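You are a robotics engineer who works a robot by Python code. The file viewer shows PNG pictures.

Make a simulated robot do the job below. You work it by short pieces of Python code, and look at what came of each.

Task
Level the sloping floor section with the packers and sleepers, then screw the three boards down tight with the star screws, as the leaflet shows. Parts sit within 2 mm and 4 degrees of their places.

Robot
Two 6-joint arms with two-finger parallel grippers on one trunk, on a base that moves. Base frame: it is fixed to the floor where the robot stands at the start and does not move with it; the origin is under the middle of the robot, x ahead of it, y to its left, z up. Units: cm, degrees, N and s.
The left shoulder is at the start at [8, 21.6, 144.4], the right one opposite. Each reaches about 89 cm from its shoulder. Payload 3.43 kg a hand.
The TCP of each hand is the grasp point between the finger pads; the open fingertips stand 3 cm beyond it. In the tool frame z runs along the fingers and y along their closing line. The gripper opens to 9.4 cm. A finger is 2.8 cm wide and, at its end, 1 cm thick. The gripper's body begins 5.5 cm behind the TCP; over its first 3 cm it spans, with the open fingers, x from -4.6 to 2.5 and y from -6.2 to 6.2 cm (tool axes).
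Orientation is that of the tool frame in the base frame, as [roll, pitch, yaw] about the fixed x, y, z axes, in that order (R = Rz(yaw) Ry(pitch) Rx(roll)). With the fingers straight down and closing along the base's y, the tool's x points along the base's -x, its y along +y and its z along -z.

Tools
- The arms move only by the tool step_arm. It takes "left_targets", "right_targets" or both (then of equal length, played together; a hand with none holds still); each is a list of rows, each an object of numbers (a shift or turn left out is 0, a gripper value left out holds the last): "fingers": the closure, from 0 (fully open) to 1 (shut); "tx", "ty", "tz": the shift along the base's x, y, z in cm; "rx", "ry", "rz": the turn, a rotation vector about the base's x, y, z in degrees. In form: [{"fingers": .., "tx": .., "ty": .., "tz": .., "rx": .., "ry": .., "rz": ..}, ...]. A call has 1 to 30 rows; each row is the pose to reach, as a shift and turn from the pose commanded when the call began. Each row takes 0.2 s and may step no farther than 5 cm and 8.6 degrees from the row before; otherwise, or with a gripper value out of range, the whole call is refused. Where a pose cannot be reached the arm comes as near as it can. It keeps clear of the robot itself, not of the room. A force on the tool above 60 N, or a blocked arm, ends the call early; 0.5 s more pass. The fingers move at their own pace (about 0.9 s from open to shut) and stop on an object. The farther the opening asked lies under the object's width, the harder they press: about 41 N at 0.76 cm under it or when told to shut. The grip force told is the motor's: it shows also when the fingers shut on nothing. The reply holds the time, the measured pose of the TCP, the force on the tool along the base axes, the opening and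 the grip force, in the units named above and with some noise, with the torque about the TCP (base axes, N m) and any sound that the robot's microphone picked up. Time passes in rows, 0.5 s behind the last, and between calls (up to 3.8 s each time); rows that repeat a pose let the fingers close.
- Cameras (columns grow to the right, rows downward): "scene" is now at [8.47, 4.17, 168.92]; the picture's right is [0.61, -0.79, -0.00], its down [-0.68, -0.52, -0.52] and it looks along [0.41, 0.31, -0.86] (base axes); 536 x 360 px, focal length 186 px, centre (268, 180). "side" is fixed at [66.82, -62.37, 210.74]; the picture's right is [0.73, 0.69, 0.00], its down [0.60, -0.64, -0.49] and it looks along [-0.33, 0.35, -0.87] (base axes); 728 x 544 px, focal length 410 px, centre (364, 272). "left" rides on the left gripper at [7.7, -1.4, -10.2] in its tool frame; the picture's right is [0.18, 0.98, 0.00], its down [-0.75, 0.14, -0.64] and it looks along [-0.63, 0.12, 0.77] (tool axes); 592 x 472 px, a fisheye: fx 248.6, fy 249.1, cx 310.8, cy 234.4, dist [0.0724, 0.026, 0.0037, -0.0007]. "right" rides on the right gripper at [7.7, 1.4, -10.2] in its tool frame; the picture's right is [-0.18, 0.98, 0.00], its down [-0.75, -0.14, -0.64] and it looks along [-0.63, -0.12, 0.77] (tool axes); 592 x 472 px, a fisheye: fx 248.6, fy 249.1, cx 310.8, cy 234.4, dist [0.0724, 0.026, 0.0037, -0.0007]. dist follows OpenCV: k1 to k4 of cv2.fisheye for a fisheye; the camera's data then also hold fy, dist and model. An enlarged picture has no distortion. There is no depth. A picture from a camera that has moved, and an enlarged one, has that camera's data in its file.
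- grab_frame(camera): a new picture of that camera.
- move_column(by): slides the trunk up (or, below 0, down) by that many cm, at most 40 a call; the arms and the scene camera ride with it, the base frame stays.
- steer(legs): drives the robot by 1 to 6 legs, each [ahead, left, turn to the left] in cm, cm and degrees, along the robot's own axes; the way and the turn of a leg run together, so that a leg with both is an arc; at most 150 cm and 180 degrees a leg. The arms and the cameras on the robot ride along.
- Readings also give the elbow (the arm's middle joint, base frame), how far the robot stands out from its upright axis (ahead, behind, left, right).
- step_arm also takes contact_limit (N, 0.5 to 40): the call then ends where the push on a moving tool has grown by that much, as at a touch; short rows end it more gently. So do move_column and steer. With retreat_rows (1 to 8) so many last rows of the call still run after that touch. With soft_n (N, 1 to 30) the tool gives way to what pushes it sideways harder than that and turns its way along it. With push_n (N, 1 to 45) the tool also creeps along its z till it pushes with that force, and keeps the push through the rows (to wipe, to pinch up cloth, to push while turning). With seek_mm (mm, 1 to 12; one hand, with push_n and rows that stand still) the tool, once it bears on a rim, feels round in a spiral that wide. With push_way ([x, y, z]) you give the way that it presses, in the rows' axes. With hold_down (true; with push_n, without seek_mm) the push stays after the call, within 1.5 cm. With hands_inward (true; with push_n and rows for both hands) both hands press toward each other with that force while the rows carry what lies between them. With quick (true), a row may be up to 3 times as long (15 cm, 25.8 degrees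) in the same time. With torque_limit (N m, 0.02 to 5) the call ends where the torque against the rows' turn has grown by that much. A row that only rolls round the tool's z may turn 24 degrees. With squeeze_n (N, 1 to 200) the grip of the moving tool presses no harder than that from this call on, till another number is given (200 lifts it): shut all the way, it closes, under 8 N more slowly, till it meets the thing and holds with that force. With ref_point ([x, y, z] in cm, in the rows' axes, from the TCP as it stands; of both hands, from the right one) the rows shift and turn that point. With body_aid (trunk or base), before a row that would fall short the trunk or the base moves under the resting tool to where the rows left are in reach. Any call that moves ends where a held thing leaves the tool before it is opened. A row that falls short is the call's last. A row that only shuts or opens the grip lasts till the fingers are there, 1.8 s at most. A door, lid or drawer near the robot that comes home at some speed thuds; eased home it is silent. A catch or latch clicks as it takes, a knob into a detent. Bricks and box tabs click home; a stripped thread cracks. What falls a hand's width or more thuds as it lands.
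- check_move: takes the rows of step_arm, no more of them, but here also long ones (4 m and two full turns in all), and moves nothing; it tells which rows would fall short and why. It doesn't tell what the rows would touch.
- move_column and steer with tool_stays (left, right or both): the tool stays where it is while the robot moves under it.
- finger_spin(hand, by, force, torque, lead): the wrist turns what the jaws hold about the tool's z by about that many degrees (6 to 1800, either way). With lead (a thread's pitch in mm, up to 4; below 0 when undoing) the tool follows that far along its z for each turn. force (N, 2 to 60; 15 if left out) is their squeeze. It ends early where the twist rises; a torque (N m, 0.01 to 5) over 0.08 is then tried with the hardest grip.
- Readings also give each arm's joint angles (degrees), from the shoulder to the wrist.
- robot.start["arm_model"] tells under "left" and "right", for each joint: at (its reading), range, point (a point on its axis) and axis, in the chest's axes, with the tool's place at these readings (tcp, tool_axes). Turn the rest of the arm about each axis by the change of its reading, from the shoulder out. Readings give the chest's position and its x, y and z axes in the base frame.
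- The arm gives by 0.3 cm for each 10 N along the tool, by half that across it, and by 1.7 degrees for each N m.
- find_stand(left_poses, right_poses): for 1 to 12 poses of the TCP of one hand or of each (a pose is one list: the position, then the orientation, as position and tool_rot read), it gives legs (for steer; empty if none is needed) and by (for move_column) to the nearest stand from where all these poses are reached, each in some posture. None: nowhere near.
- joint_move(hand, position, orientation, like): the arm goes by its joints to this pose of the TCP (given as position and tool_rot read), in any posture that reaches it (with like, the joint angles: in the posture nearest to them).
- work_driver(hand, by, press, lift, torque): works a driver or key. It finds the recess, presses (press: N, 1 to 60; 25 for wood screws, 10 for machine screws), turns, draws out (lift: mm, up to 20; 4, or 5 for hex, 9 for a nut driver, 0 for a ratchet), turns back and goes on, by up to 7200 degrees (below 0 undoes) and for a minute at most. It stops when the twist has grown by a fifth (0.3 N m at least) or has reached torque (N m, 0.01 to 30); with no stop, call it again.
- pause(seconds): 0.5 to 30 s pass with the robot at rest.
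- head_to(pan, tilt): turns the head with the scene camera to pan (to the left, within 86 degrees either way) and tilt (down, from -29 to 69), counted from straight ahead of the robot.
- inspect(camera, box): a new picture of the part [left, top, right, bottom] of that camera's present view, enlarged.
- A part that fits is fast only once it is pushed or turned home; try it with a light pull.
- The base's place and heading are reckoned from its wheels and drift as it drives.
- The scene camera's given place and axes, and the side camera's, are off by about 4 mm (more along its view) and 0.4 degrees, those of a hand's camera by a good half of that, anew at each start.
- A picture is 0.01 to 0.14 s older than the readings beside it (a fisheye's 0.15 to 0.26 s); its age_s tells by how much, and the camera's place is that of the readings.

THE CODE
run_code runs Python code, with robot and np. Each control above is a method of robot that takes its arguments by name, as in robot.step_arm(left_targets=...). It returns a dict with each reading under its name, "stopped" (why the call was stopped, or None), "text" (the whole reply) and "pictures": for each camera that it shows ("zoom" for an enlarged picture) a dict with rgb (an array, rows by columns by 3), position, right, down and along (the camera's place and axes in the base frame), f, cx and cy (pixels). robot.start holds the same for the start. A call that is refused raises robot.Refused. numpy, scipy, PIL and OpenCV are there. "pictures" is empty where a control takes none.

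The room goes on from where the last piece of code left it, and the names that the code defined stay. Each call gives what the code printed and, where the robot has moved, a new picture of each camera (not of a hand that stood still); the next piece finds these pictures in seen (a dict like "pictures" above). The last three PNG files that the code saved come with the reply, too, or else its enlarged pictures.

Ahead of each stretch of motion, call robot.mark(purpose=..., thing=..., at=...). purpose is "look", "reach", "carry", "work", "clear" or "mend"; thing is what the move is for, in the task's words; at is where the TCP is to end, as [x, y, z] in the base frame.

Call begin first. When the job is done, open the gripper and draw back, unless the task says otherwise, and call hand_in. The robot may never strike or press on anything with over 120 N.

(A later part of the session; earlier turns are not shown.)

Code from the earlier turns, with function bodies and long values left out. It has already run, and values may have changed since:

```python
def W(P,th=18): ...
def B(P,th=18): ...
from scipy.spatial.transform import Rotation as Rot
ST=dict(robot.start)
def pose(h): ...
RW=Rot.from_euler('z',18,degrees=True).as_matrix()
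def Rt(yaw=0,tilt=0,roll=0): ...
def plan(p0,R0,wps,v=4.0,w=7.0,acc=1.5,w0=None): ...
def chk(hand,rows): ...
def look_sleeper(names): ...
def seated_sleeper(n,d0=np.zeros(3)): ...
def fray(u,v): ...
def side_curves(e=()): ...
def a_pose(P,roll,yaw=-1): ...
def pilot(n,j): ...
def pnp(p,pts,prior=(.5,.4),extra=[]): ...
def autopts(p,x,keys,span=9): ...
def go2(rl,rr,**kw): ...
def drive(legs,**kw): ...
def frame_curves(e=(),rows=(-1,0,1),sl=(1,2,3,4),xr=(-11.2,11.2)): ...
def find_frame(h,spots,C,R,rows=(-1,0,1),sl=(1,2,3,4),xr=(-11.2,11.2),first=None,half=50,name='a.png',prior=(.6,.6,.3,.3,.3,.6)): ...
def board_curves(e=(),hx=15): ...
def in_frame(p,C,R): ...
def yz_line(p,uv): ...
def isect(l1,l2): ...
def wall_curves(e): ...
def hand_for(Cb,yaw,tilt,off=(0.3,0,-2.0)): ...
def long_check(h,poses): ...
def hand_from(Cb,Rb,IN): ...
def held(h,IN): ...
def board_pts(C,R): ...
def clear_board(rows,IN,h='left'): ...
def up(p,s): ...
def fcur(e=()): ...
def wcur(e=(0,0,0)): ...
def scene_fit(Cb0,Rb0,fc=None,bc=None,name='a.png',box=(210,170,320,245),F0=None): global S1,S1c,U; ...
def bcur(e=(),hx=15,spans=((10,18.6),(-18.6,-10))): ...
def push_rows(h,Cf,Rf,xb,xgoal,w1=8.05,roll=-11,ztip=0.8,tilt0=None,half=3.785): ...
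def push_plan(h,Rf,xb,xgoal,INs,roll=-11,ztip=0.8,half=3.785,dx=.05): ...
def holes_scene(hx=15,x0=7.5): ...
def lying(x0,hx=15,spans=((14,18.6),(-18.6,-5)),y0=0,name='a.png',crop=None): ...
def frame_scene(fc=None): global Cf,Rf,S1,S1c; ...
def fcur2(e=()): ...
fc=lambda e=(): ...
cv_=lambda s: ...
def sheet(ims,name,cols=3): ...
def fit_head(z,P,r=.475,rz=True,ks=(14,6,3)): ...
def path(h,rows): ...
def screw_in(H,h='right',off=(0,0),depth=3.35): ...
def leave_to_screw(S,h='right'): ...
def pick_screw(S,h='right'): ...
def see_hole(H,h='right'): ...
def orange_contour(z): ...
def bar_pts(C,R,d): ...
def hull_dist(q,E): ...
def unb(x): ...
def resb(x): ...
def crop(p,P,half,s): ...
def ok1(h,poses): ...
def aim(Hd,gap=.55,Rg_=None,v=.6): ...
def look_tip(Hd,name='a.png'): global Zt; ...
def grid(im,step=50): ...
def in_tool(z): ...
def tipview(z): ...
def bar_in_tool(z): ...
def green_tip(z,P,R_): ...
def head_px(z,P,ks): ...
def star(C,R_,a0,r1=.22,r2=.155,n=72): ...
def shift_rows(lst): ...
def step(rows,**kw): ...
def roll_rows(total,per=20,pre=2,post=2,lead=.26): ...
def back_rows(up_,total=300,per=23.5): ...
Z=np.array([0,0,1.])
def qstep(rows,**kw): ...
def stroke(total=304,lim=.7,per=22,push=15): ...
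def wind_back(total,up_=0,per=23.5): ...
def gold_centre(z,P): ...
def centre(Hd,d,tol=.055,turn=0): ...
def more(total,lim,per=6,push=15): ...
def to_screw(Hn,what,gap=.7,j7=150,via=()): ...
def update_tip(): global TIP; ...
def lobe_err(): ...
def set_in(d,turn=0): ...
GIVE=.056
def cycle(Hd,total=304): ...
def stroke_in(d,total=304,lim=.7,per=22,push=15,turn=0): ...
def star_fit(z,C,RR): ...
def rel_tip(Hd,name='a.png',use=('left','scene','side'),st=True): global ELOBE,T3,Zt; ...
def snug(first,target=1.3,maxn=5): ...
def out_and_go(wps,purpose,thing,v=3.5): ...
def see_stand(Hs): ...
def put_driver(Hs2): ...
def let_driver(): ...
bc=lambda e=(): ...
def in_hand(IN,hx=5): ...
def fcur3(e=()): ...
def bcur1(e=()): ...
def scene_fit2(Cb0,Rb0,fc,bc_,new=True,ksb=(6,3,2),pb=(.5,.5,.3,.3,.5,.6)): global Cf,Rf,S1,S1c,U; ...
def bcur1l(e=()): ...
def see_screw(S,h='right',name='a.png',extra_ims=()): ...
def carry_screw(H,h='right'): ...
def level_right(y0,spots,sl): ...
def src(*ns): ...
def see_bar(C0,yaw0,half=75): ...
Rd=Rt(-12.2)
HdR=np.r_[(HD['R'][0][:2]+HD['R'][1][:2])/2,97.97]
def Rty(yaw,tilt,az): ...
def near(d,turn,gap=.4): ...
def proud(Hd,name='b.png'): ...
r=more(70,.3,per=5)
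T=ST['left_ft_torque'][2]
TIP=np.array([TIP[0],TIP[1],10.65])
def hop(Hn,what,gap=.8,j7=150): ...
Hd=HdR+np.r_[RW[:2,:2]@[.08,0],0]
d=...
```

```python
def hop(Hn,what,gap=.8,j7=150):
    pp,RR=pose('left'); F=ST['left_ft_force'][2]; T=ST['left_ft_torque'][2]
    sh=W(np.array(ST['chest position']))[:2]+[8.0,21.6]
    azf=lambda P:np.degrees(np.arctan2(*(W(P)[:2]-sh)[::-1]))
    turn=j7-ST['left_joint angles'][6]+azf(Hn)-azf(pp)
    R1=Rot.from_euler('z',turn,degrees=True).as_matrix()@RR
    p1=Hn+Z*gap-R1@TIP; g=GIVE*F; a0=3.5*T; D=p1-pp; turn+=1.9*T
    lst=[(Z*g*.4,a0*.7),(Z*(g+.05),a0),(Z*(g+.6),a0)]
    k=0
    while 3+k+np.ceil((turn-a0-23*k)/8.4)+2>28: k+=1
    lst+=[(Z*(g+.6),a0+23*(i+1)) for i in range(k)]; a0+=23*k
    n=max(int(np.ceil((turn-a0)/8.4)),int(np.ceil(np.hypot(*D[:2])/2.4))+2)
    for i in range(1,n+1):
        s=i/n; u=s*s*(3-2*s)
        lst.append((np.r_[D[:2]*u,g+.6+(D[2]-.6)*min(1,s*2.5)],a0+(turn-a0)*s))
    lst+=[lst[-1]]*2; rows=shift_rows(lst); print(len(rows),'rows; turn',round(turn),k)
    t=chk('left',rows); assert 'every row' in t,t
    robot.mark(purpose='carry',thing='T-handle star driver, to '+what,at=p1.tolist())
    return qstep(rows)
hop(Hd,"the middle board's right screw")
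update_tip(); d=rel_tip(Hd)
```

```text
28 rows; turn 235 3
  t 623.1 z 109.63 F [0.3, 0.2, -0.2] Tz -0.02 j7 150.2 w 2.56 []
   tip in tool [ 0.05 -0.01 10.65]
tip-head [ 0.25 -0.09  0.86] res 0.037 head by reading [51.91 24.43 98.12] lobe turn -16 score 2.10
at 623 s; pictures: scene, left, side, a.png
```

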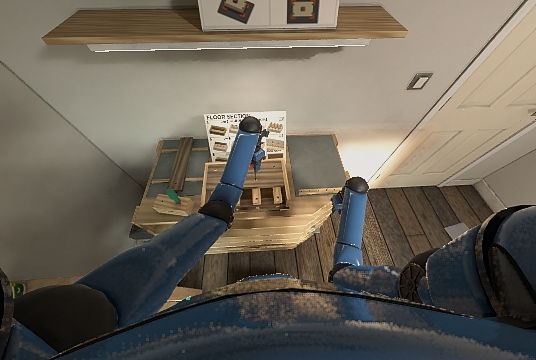

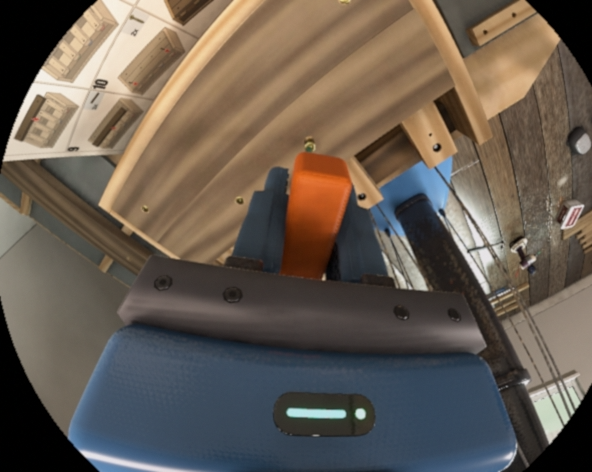

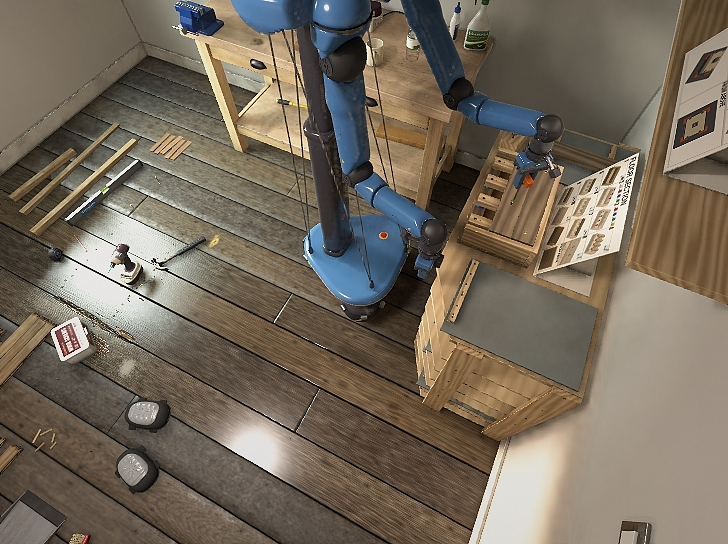

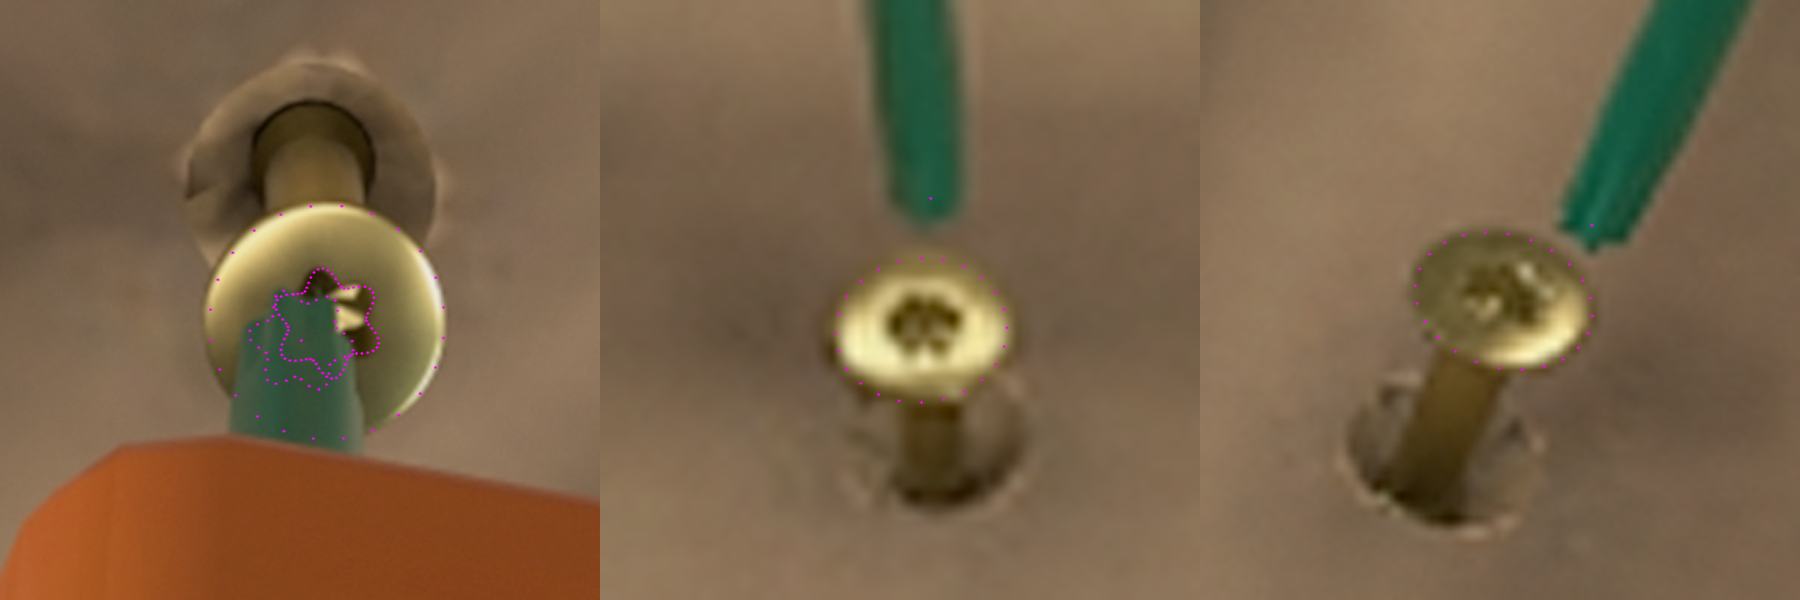

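```python
robot.mark(purpose='work',thing="the middle board's right star screw",at=(Hd+Z*9.2).tolist())
near(d,ELOBE)
update_tip(); d=rel_tip(Hd); e=lobe_err()
```

```text
t 624.0 z 109.02 F [0.4, 0.1, -0.7] Tz -0.02 j7 134.2 w 2.56 []
   tip in tool [ 0.04 -0.01 10.65]
tip-head [0.03 0.06 0.38] res 0.052 head by reading [51.96 24.46 97.99] lobe turn 13 score 2.49
   lobe turn 2.0 contrast 1.33
at 624 s; pictures: scene, left, side, a.png
```

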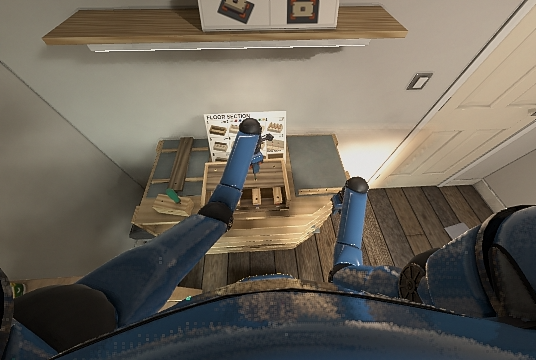

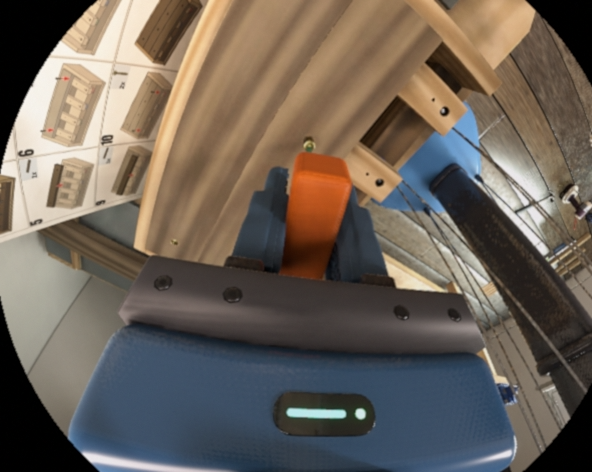

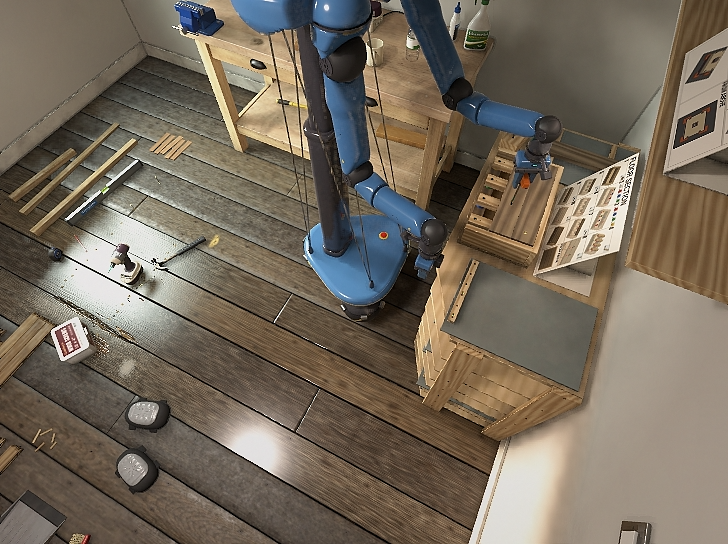

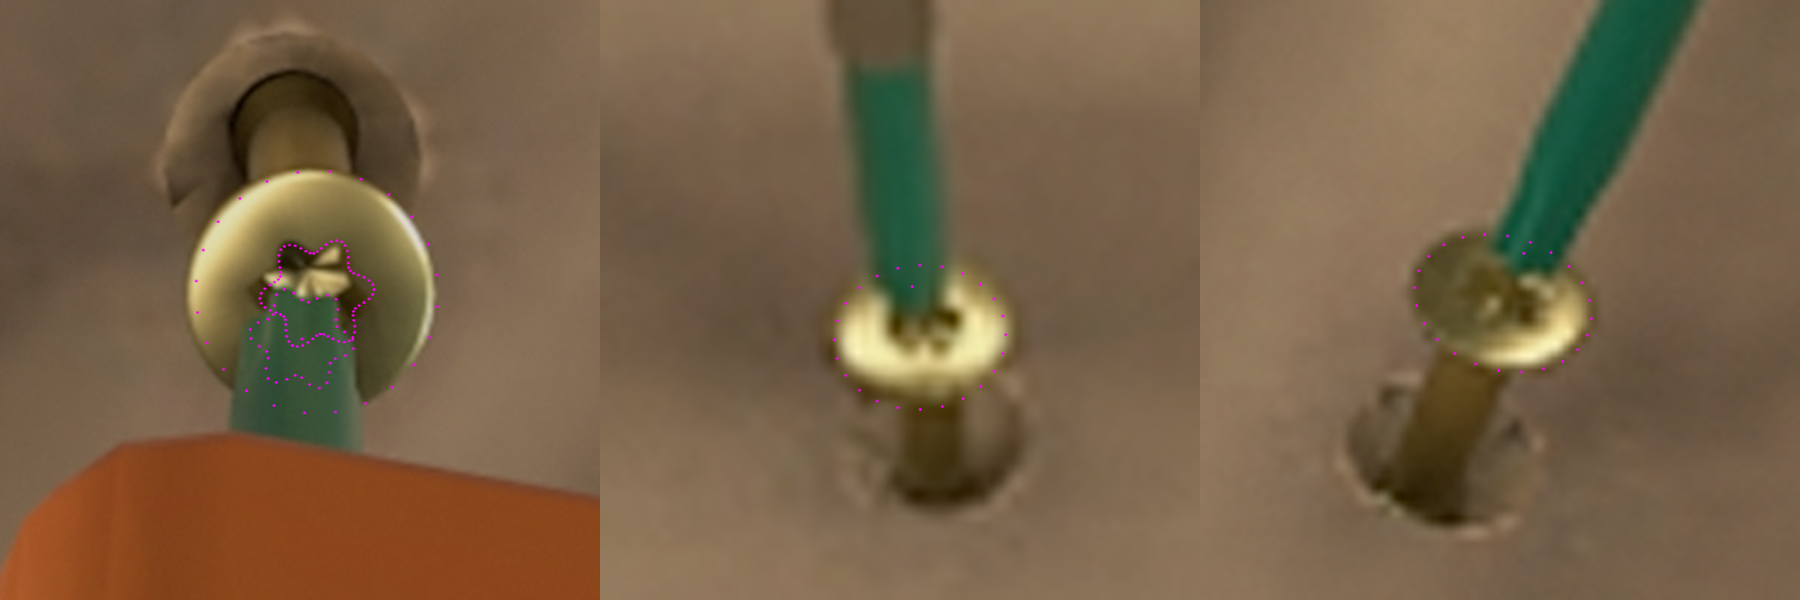

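```python
ok=set_in(d*[.8,.8,1],2); print(ok)
d=rel_tip(Hd,st=False)
```

```text
t 625.4 z 108.39 F [0.2, 1.0, 0.8] Tz -0.01 j7 136.1 w 2.56 []
True
tip-head [ 0.03 -0.06  0.  ] res 0.07 head by reading [51.9  24.43 97.74]
at 625 s; pictures: scene, left, side, a.png
```

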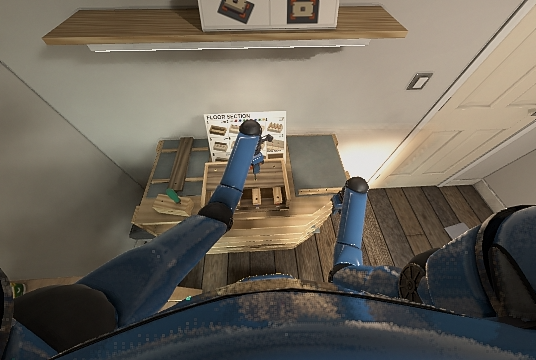

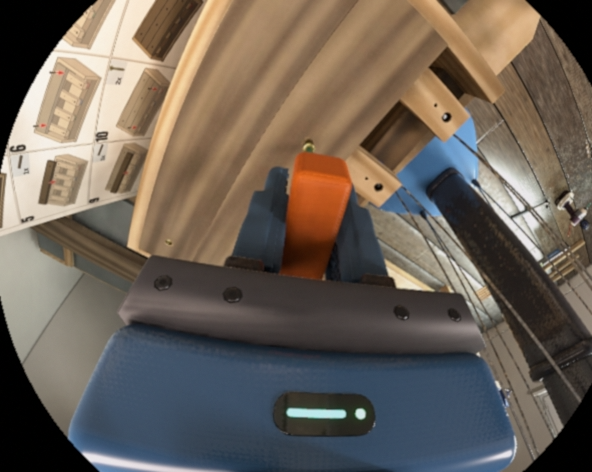

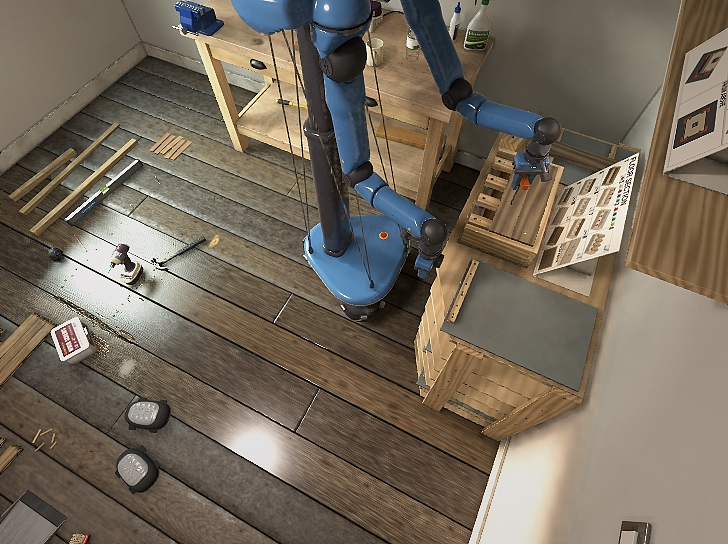

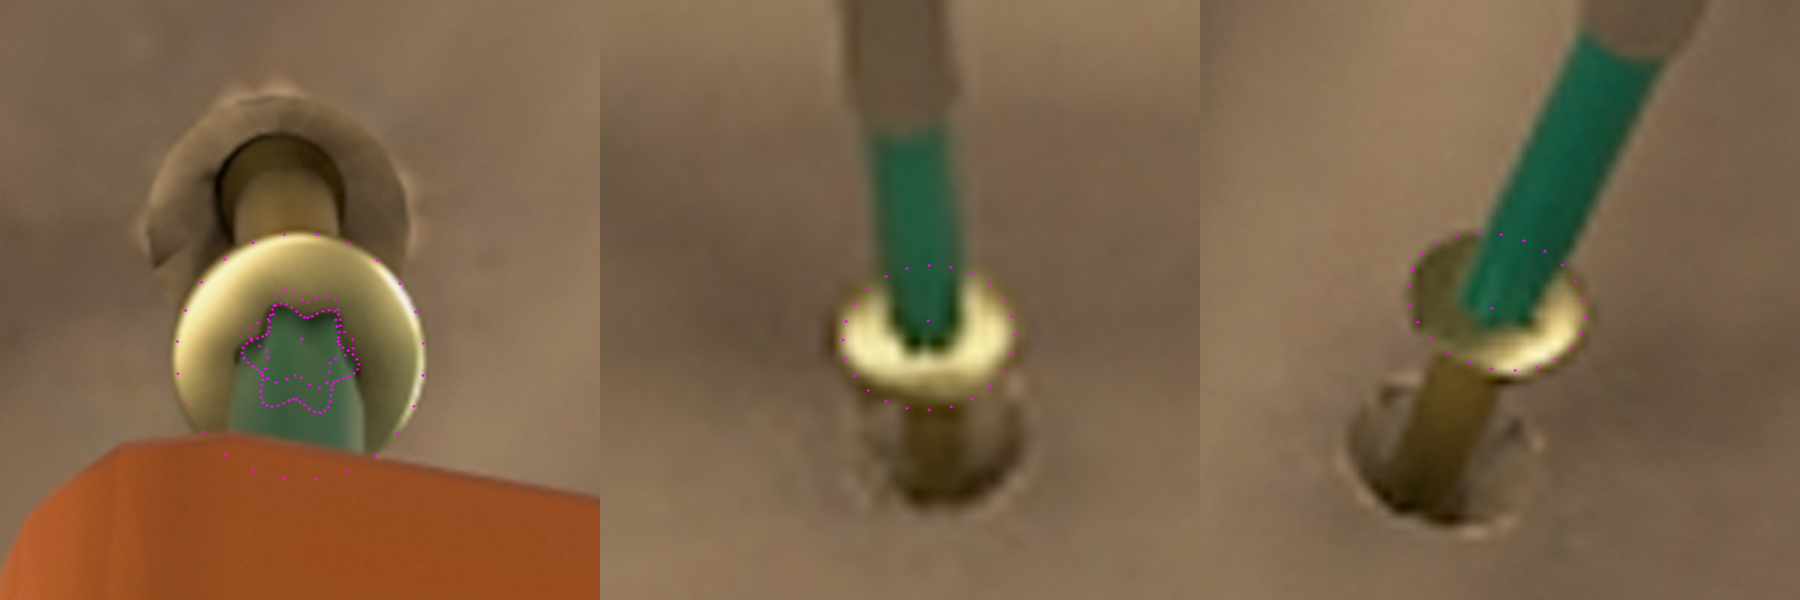

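```python
r=stroke(total=292,push=20,lim=.6); Hd=Hd-Z*.21
assert .1<ST['left_ft_torque'][2]<.4
d,e=cycle(Hd)
r=stroke_in(d,lim=.6,turn=e*.7); Hd=Hd-Z*.225
d=rel_tip(Hd,st=False)
```

```text
t 629.5 z 108.1 F [-0.9, 0.8, 19.1] Tz 0.15 j7 -155.2 w 2.56 []
  t 633.2 z 108.92 F [0.1, 0.0, 0.1] Tz -0.01 j7 148.5 w 2.56 []
   tip in tool [ 0.04  0.01 10.65]
tip-head [-0.11 -0.    0.29] res 0.134 head by reading [51.87 24.55 97.98] lobe turn 8 score 2.48
   lobe turn -1.0 contrast 1.19
  t 637.7 z 107.96 F [-1.7, 0.8, 15.0] Tz 0.21 j7 -155.6 w 2.56 []
tip-head [ 0.05  0.   -0.03] res 0.136 head by reading [52.11 24.41 97.34]
at 638 s; pictures: scene, left, side, a.png
```

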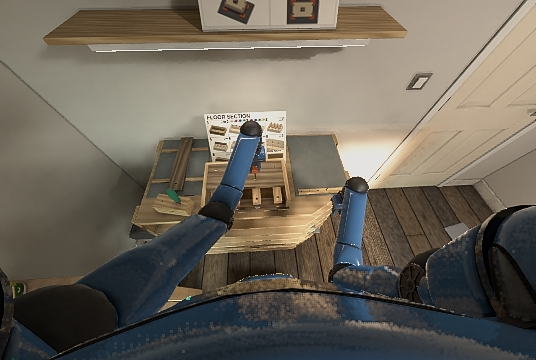

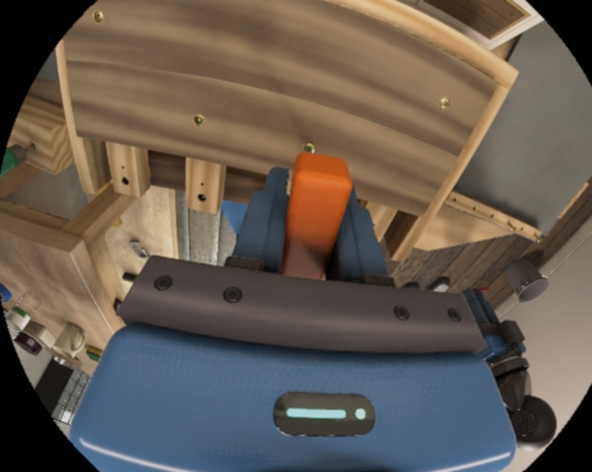

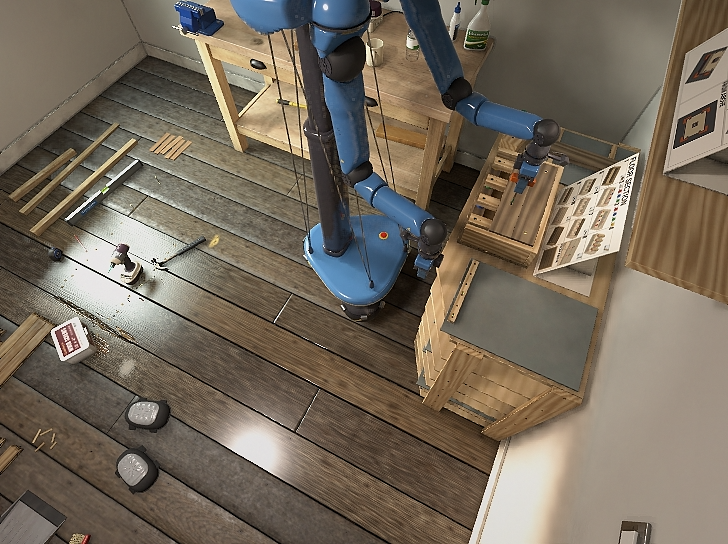

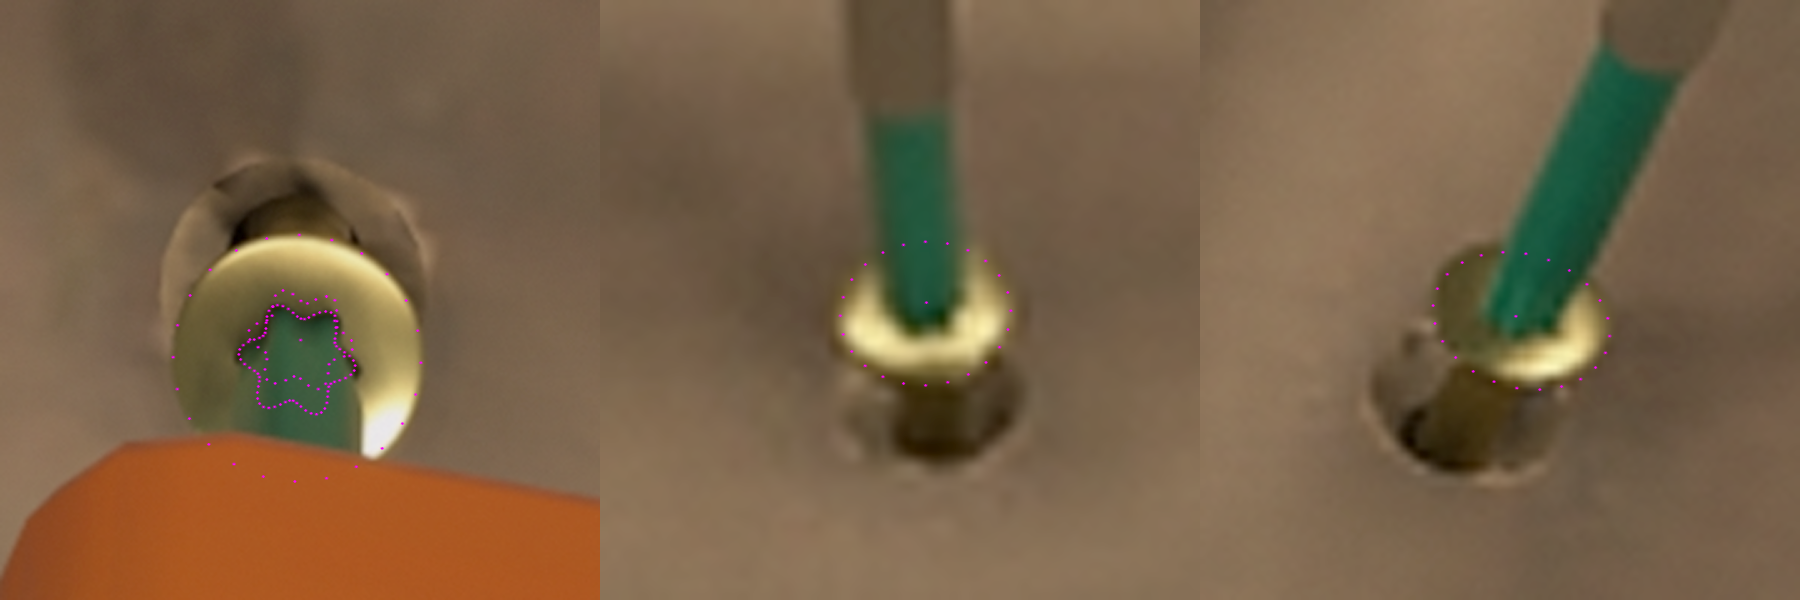

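```python
for k in range(2):
    d,e=cycle(Hd)
    r=stroke_in(d,lim=.6,turn=e*.7); Hd=Hd-Z*.225
    assert not r['stopped'] and ST['left_ft_torque'][2]<.5
d,e=cycle(Hd); proud(Hd)
```

```text
t 641.3 z 108.63 F [-0.6, 0.0, -0.5] Tz -0.01 j7 148.2 w 2.56 []
   tip in tool [ 0.04  0.01 10.65]
tip-head [-0.01  0.03  0.41] res 0.025 head by reading [51.94 24.4  97.57] lobe turn 8 score 2.67
   lobe turn 1.0 contrast 1.21
  t 645.7 z 107.68 F [-1.7, 0.8, 12.6] Tz 0.26 j7 -155.1 w 2.56 []
  t 649.4 z 108.34 F [0.1, 0.1, -1.0] Tz 0.0 j7 148.1 w 2.56 []
   tip in tool [ 0.04  0.02 10.65]
tip-head [-0.02 -0.    0.37] res 0.035 head by reading [52.16 24.42 97.32] lobe turn -2 score 2.45
   lobe turn 6.0 contrast 1.09
  t 654.4 z 107.41 F [-1.6, -0.3, 14.5] Tz 0.3 j7 -155.0 w 2.56 []
  t 658.1 z 108.18 F [0.0, -0.1, 0.0] Tz 0.02 j7 148.4 w 2.56 []
   tip in tool [ 0.04  0.02 10.65]
tip-head [-0.    0.08  0.36] res 0.148 head by reading [52.04 24.39 97.17] lobe turn 7 score 2.61
   lobe turn -0.0 contrast 1.21
at 658 s; pictures: scene, left, side, a.png, b.png
```

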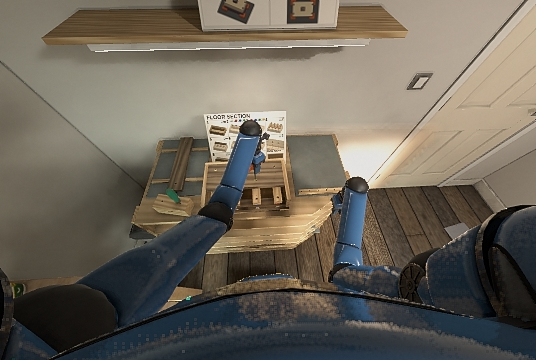

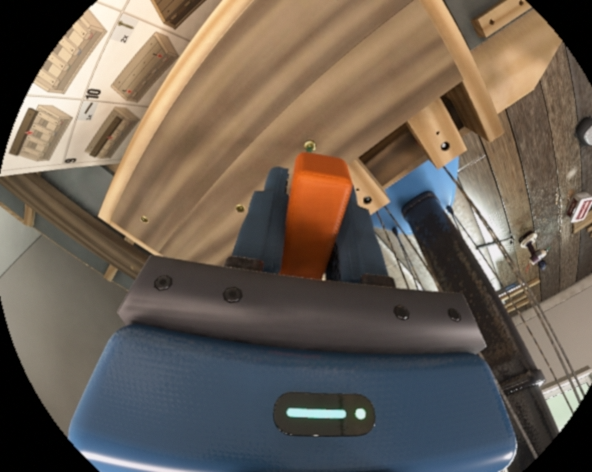

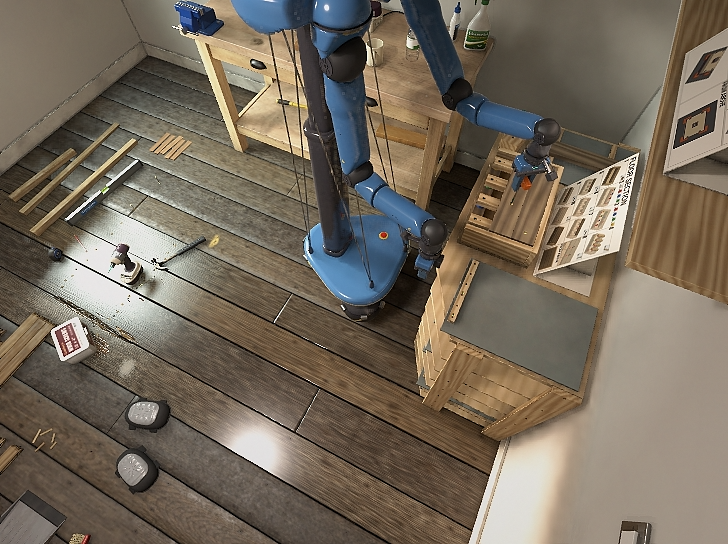

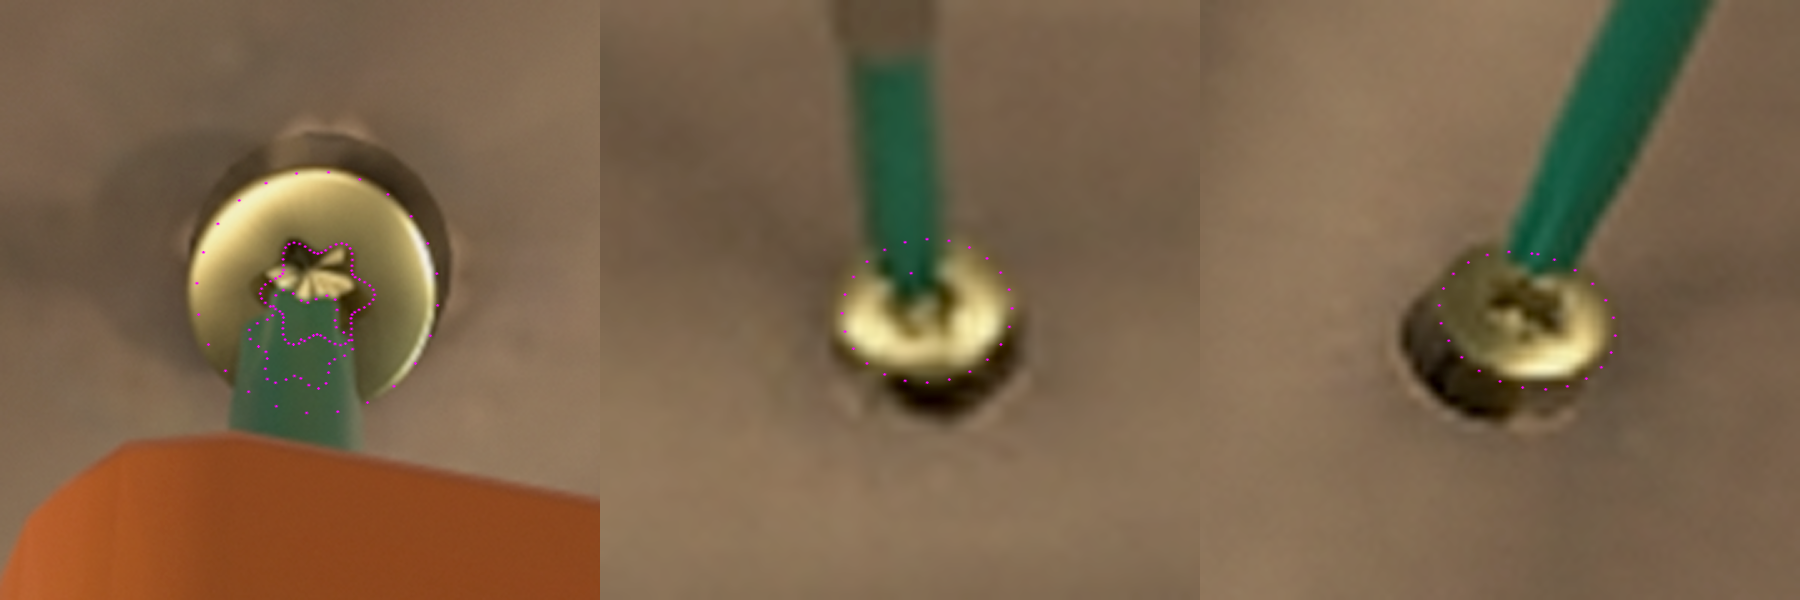

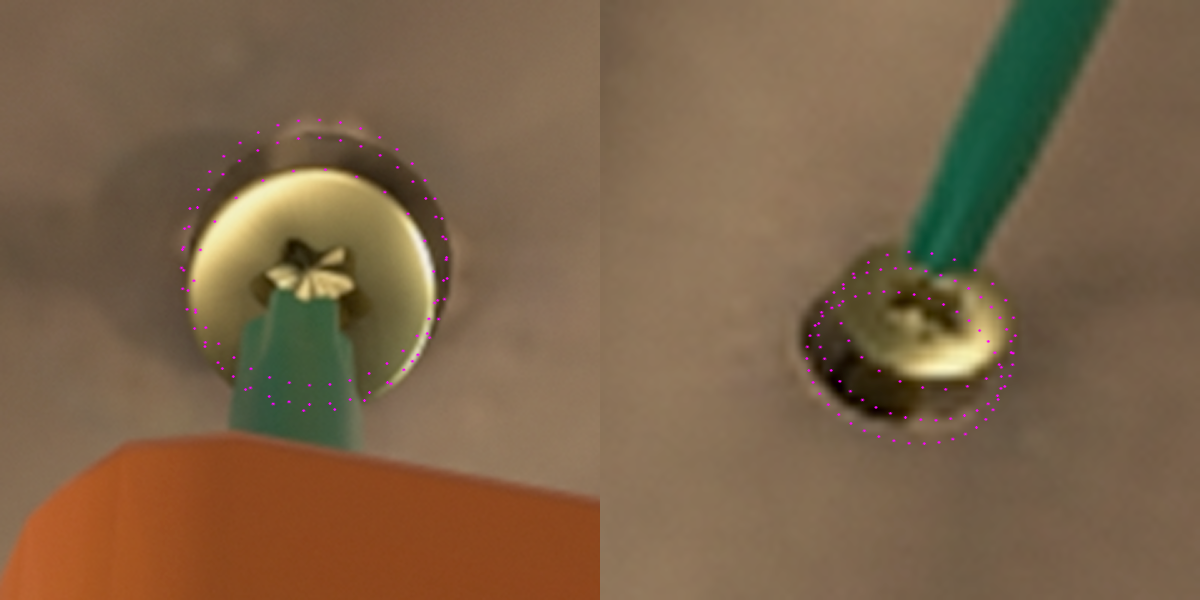

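```python
r=stroke_in(d,lim=.6,turn=0); Hd=Hd-Z*.225
assert ST['left_ft_torque'][2]<.6
d,e=cycle(Hd,304)
```

```text
t 663.6 z 107.26 F [-1.8, 0.7, 13.7] Tz 0.37 j7 -155.2 w 2.56 []
  t 667.4 z 107.85 F [-0.1, -0.4, -0.5] Tz 0.01 j7 148.3 w 2.56 []
   tip in tool [ 0.04  0.01 10.65]
tip-head [ 0.03 -0.06  0.41] res 0.024 head by reading [52.03 24.4  96.79] lobe turn 17 score 1.91
   lobe turn 1.0 contrast 1.25
at 667 s; pictures: scene, side, a.png
```

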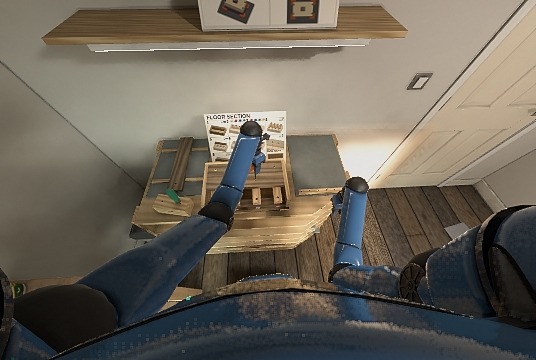

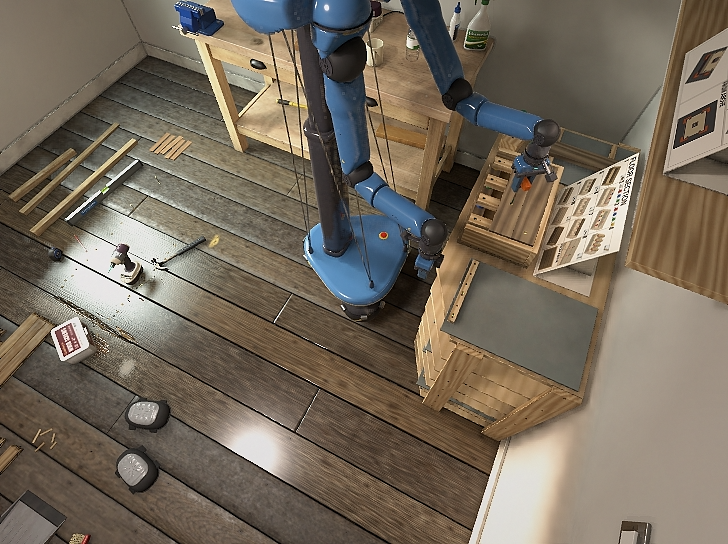

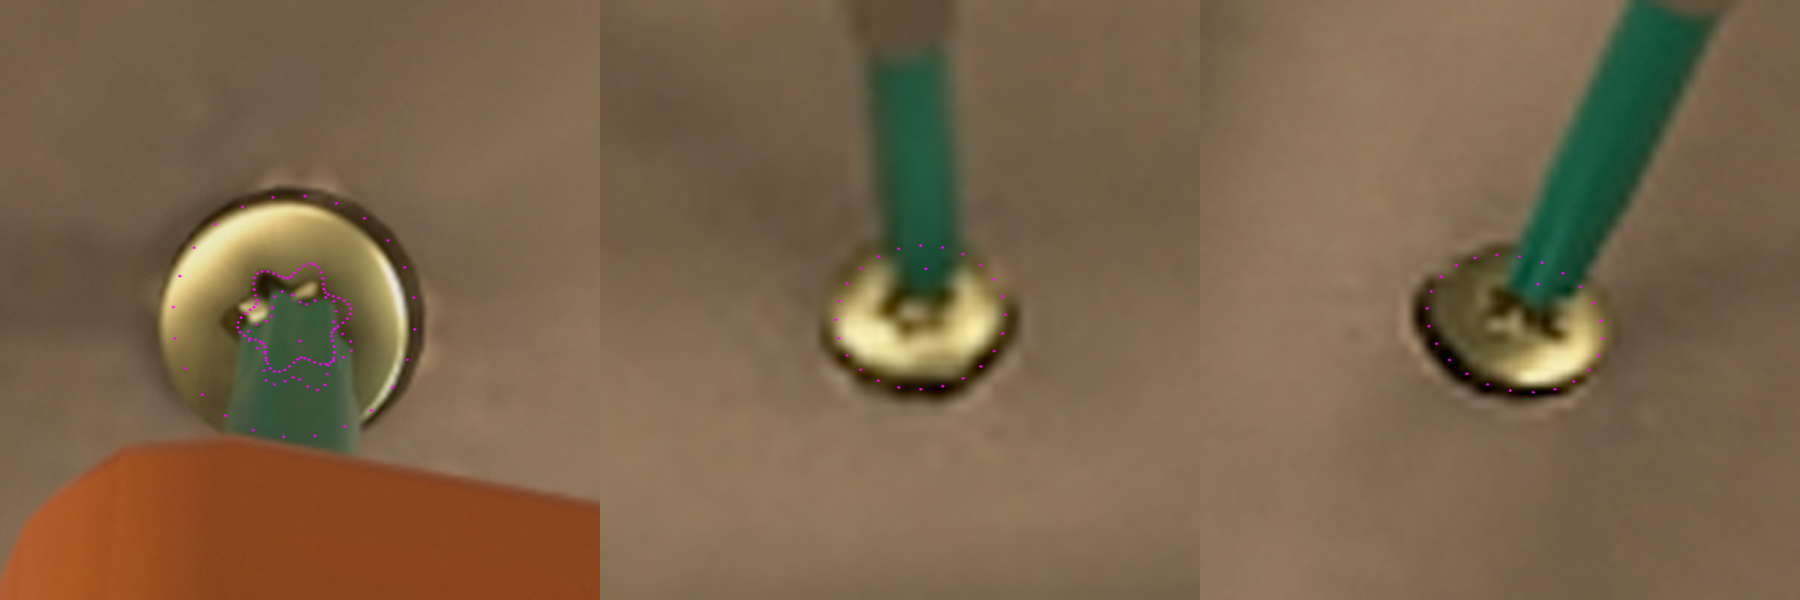

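```python
d=B([0.01,-0.075,d[2]])
r=stroke_in(d,total=148,lim=.62,per=6,turn=0); print(r['stopped'])
if not r['stopped'] and ST['left_ft_torque'][2]<.7: r=more(100,.3,per=5)
```

```text
t 673.9 z 107.1 F [-1.8, 0.1, 13.6] Tz 0.45 j7 0.9 w 2.56 []
None
  t 677.4 z 107.08 F [-1.5, 0.1, 0.8] Tz -0.02 j7 -66.4 w 2.56 ['stopped in row 15 (left hand): the torque grew by the amount asked; the commanded pose is now the measured one']
    stopped in row 15 (left hand): the torque grew by the amount asked; the commanded pose is now the measured one
at 677 s; pictures: scene, left, side
```

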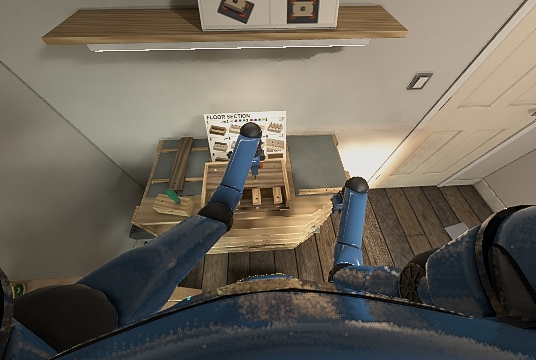

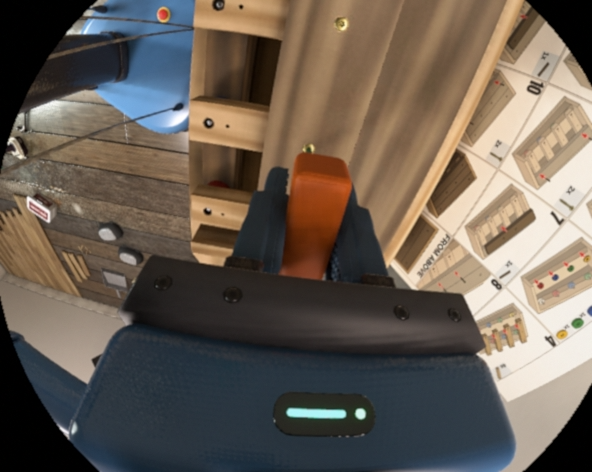

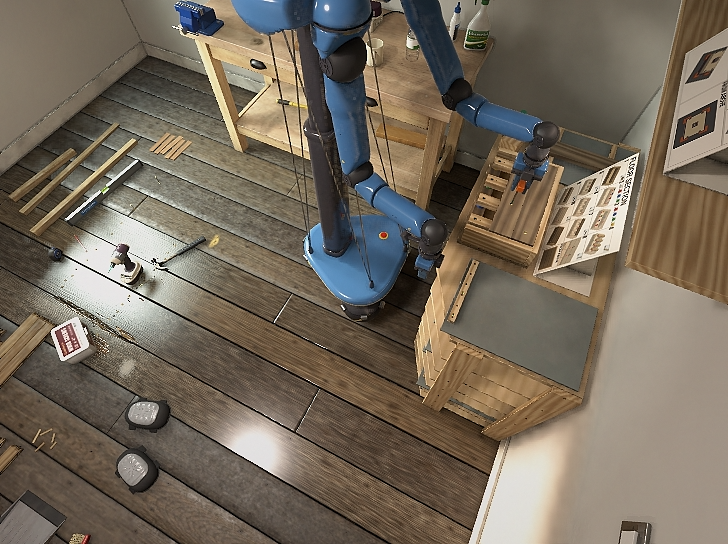

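```python
print(snug(18))
d=rel_tip(Hd-Z*.14,st=False)
```

```text
t 678.9 z 107.06 F [-3.2, 0.1, 14.3] Tz 1.32 j7 -81.6 w 2.59 []
[(18, 1.32)]
tip-head [ 0.08  0.03 -0.06] res 0.076 head by reading [52.17 24.39 96.47]
at 679 s; pictures: scene, left, side, a.png
```

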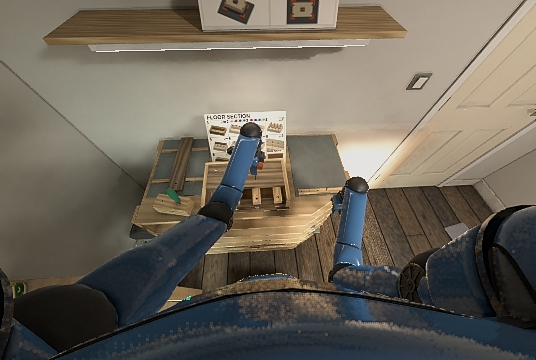

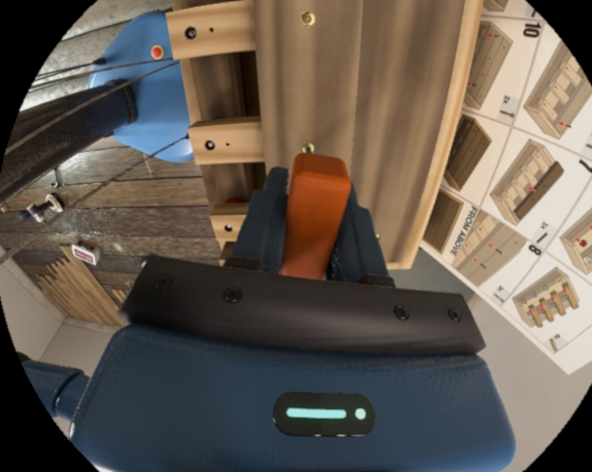

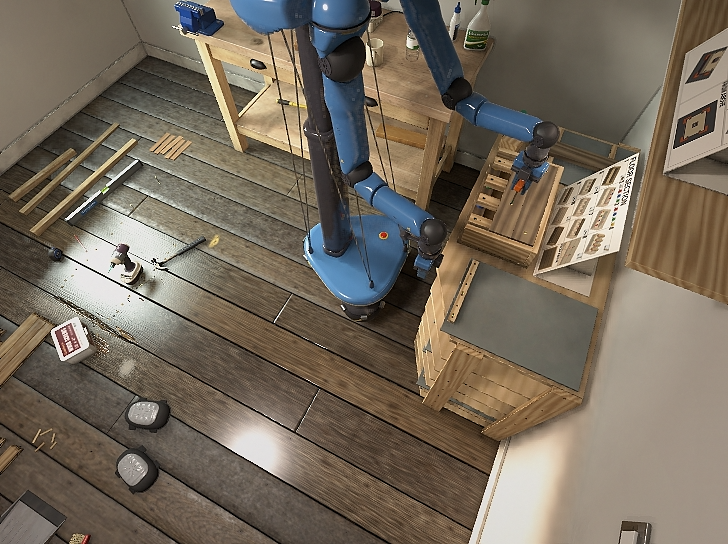

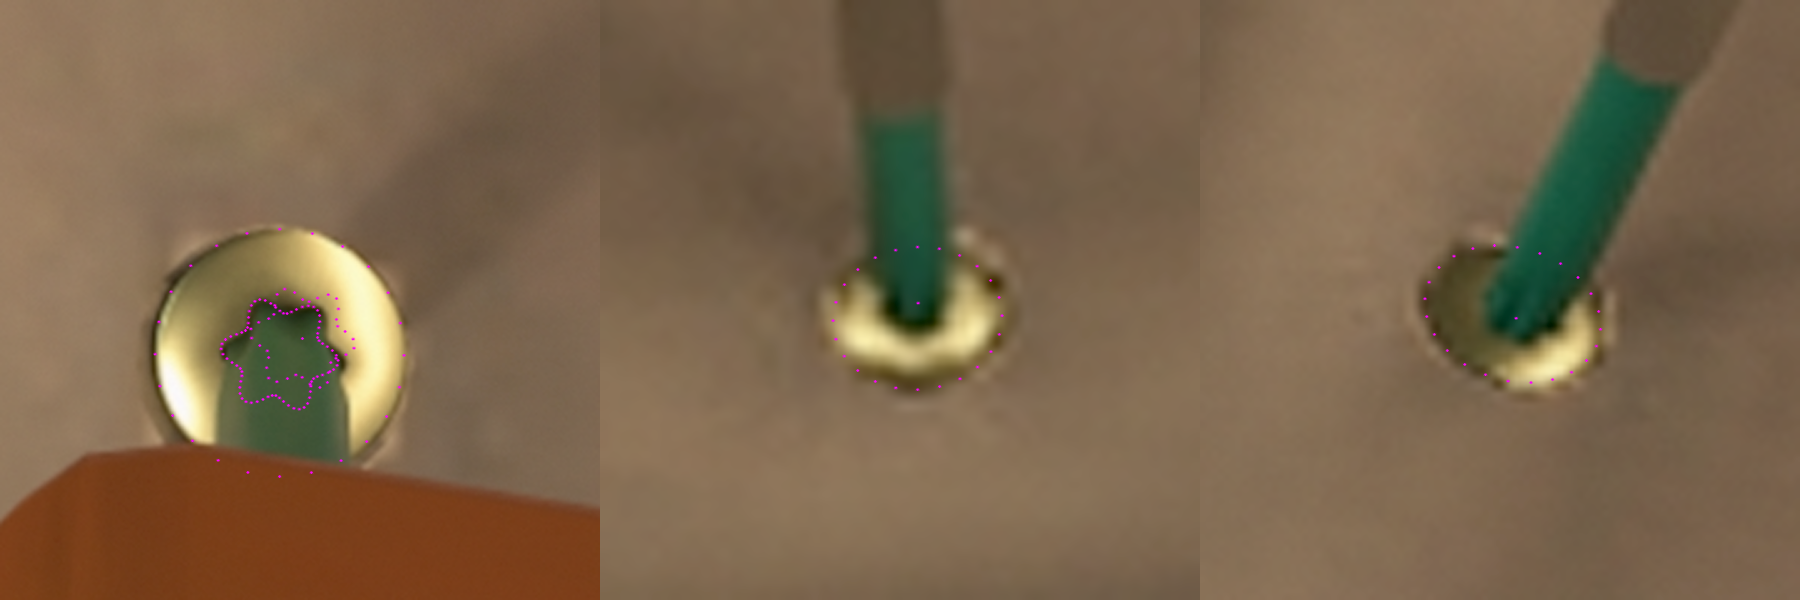

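```python
Hs=B([46.32,69.95,92.95])
Ph=Hs+Z*.8-Rd@TIP
wps=[(B([53.2,40,108.7]),Rt(-70),5),(B([54.5,56,108.2]),Rt(-38),5),(B([53.5,68.5,105.6]),Rt(-16),4),(Ph,Rd,0)]
pp,RR=pose('left')
ps=plan(pp+Z*1.5,RR,wps,v=3.5,w=8.2,acc=1.2)
print(len(ps),'green',min(np.hypot(*(W(p)[:2]-[44.4,60.9])) for p,R,_ in ps),'tip over frame',min(W(p+R@TIP)[2] for p,R,_ in ps if W(p)[1]<53))
r=out_and_go(wps,'carry','T-handle star driver, back to its stand',v=3.8)
Hs2=see_stand(Hs)
```

```text
18 green 9.238597498194242 tip over frame 97.71585175263782
22 rows
  t 683.4 z 104.44 F [0.1, -0.2, 0.5] Tz 0.0 j7 -40.5 w 2.56 []
   tip in tool [ 0.01 -0.03 10.65]
hole [46.07 69.98 92.95] tip-hole [0.25 0.02 0.84]
at 683 s; pictures: scene, left, side, a.png
```

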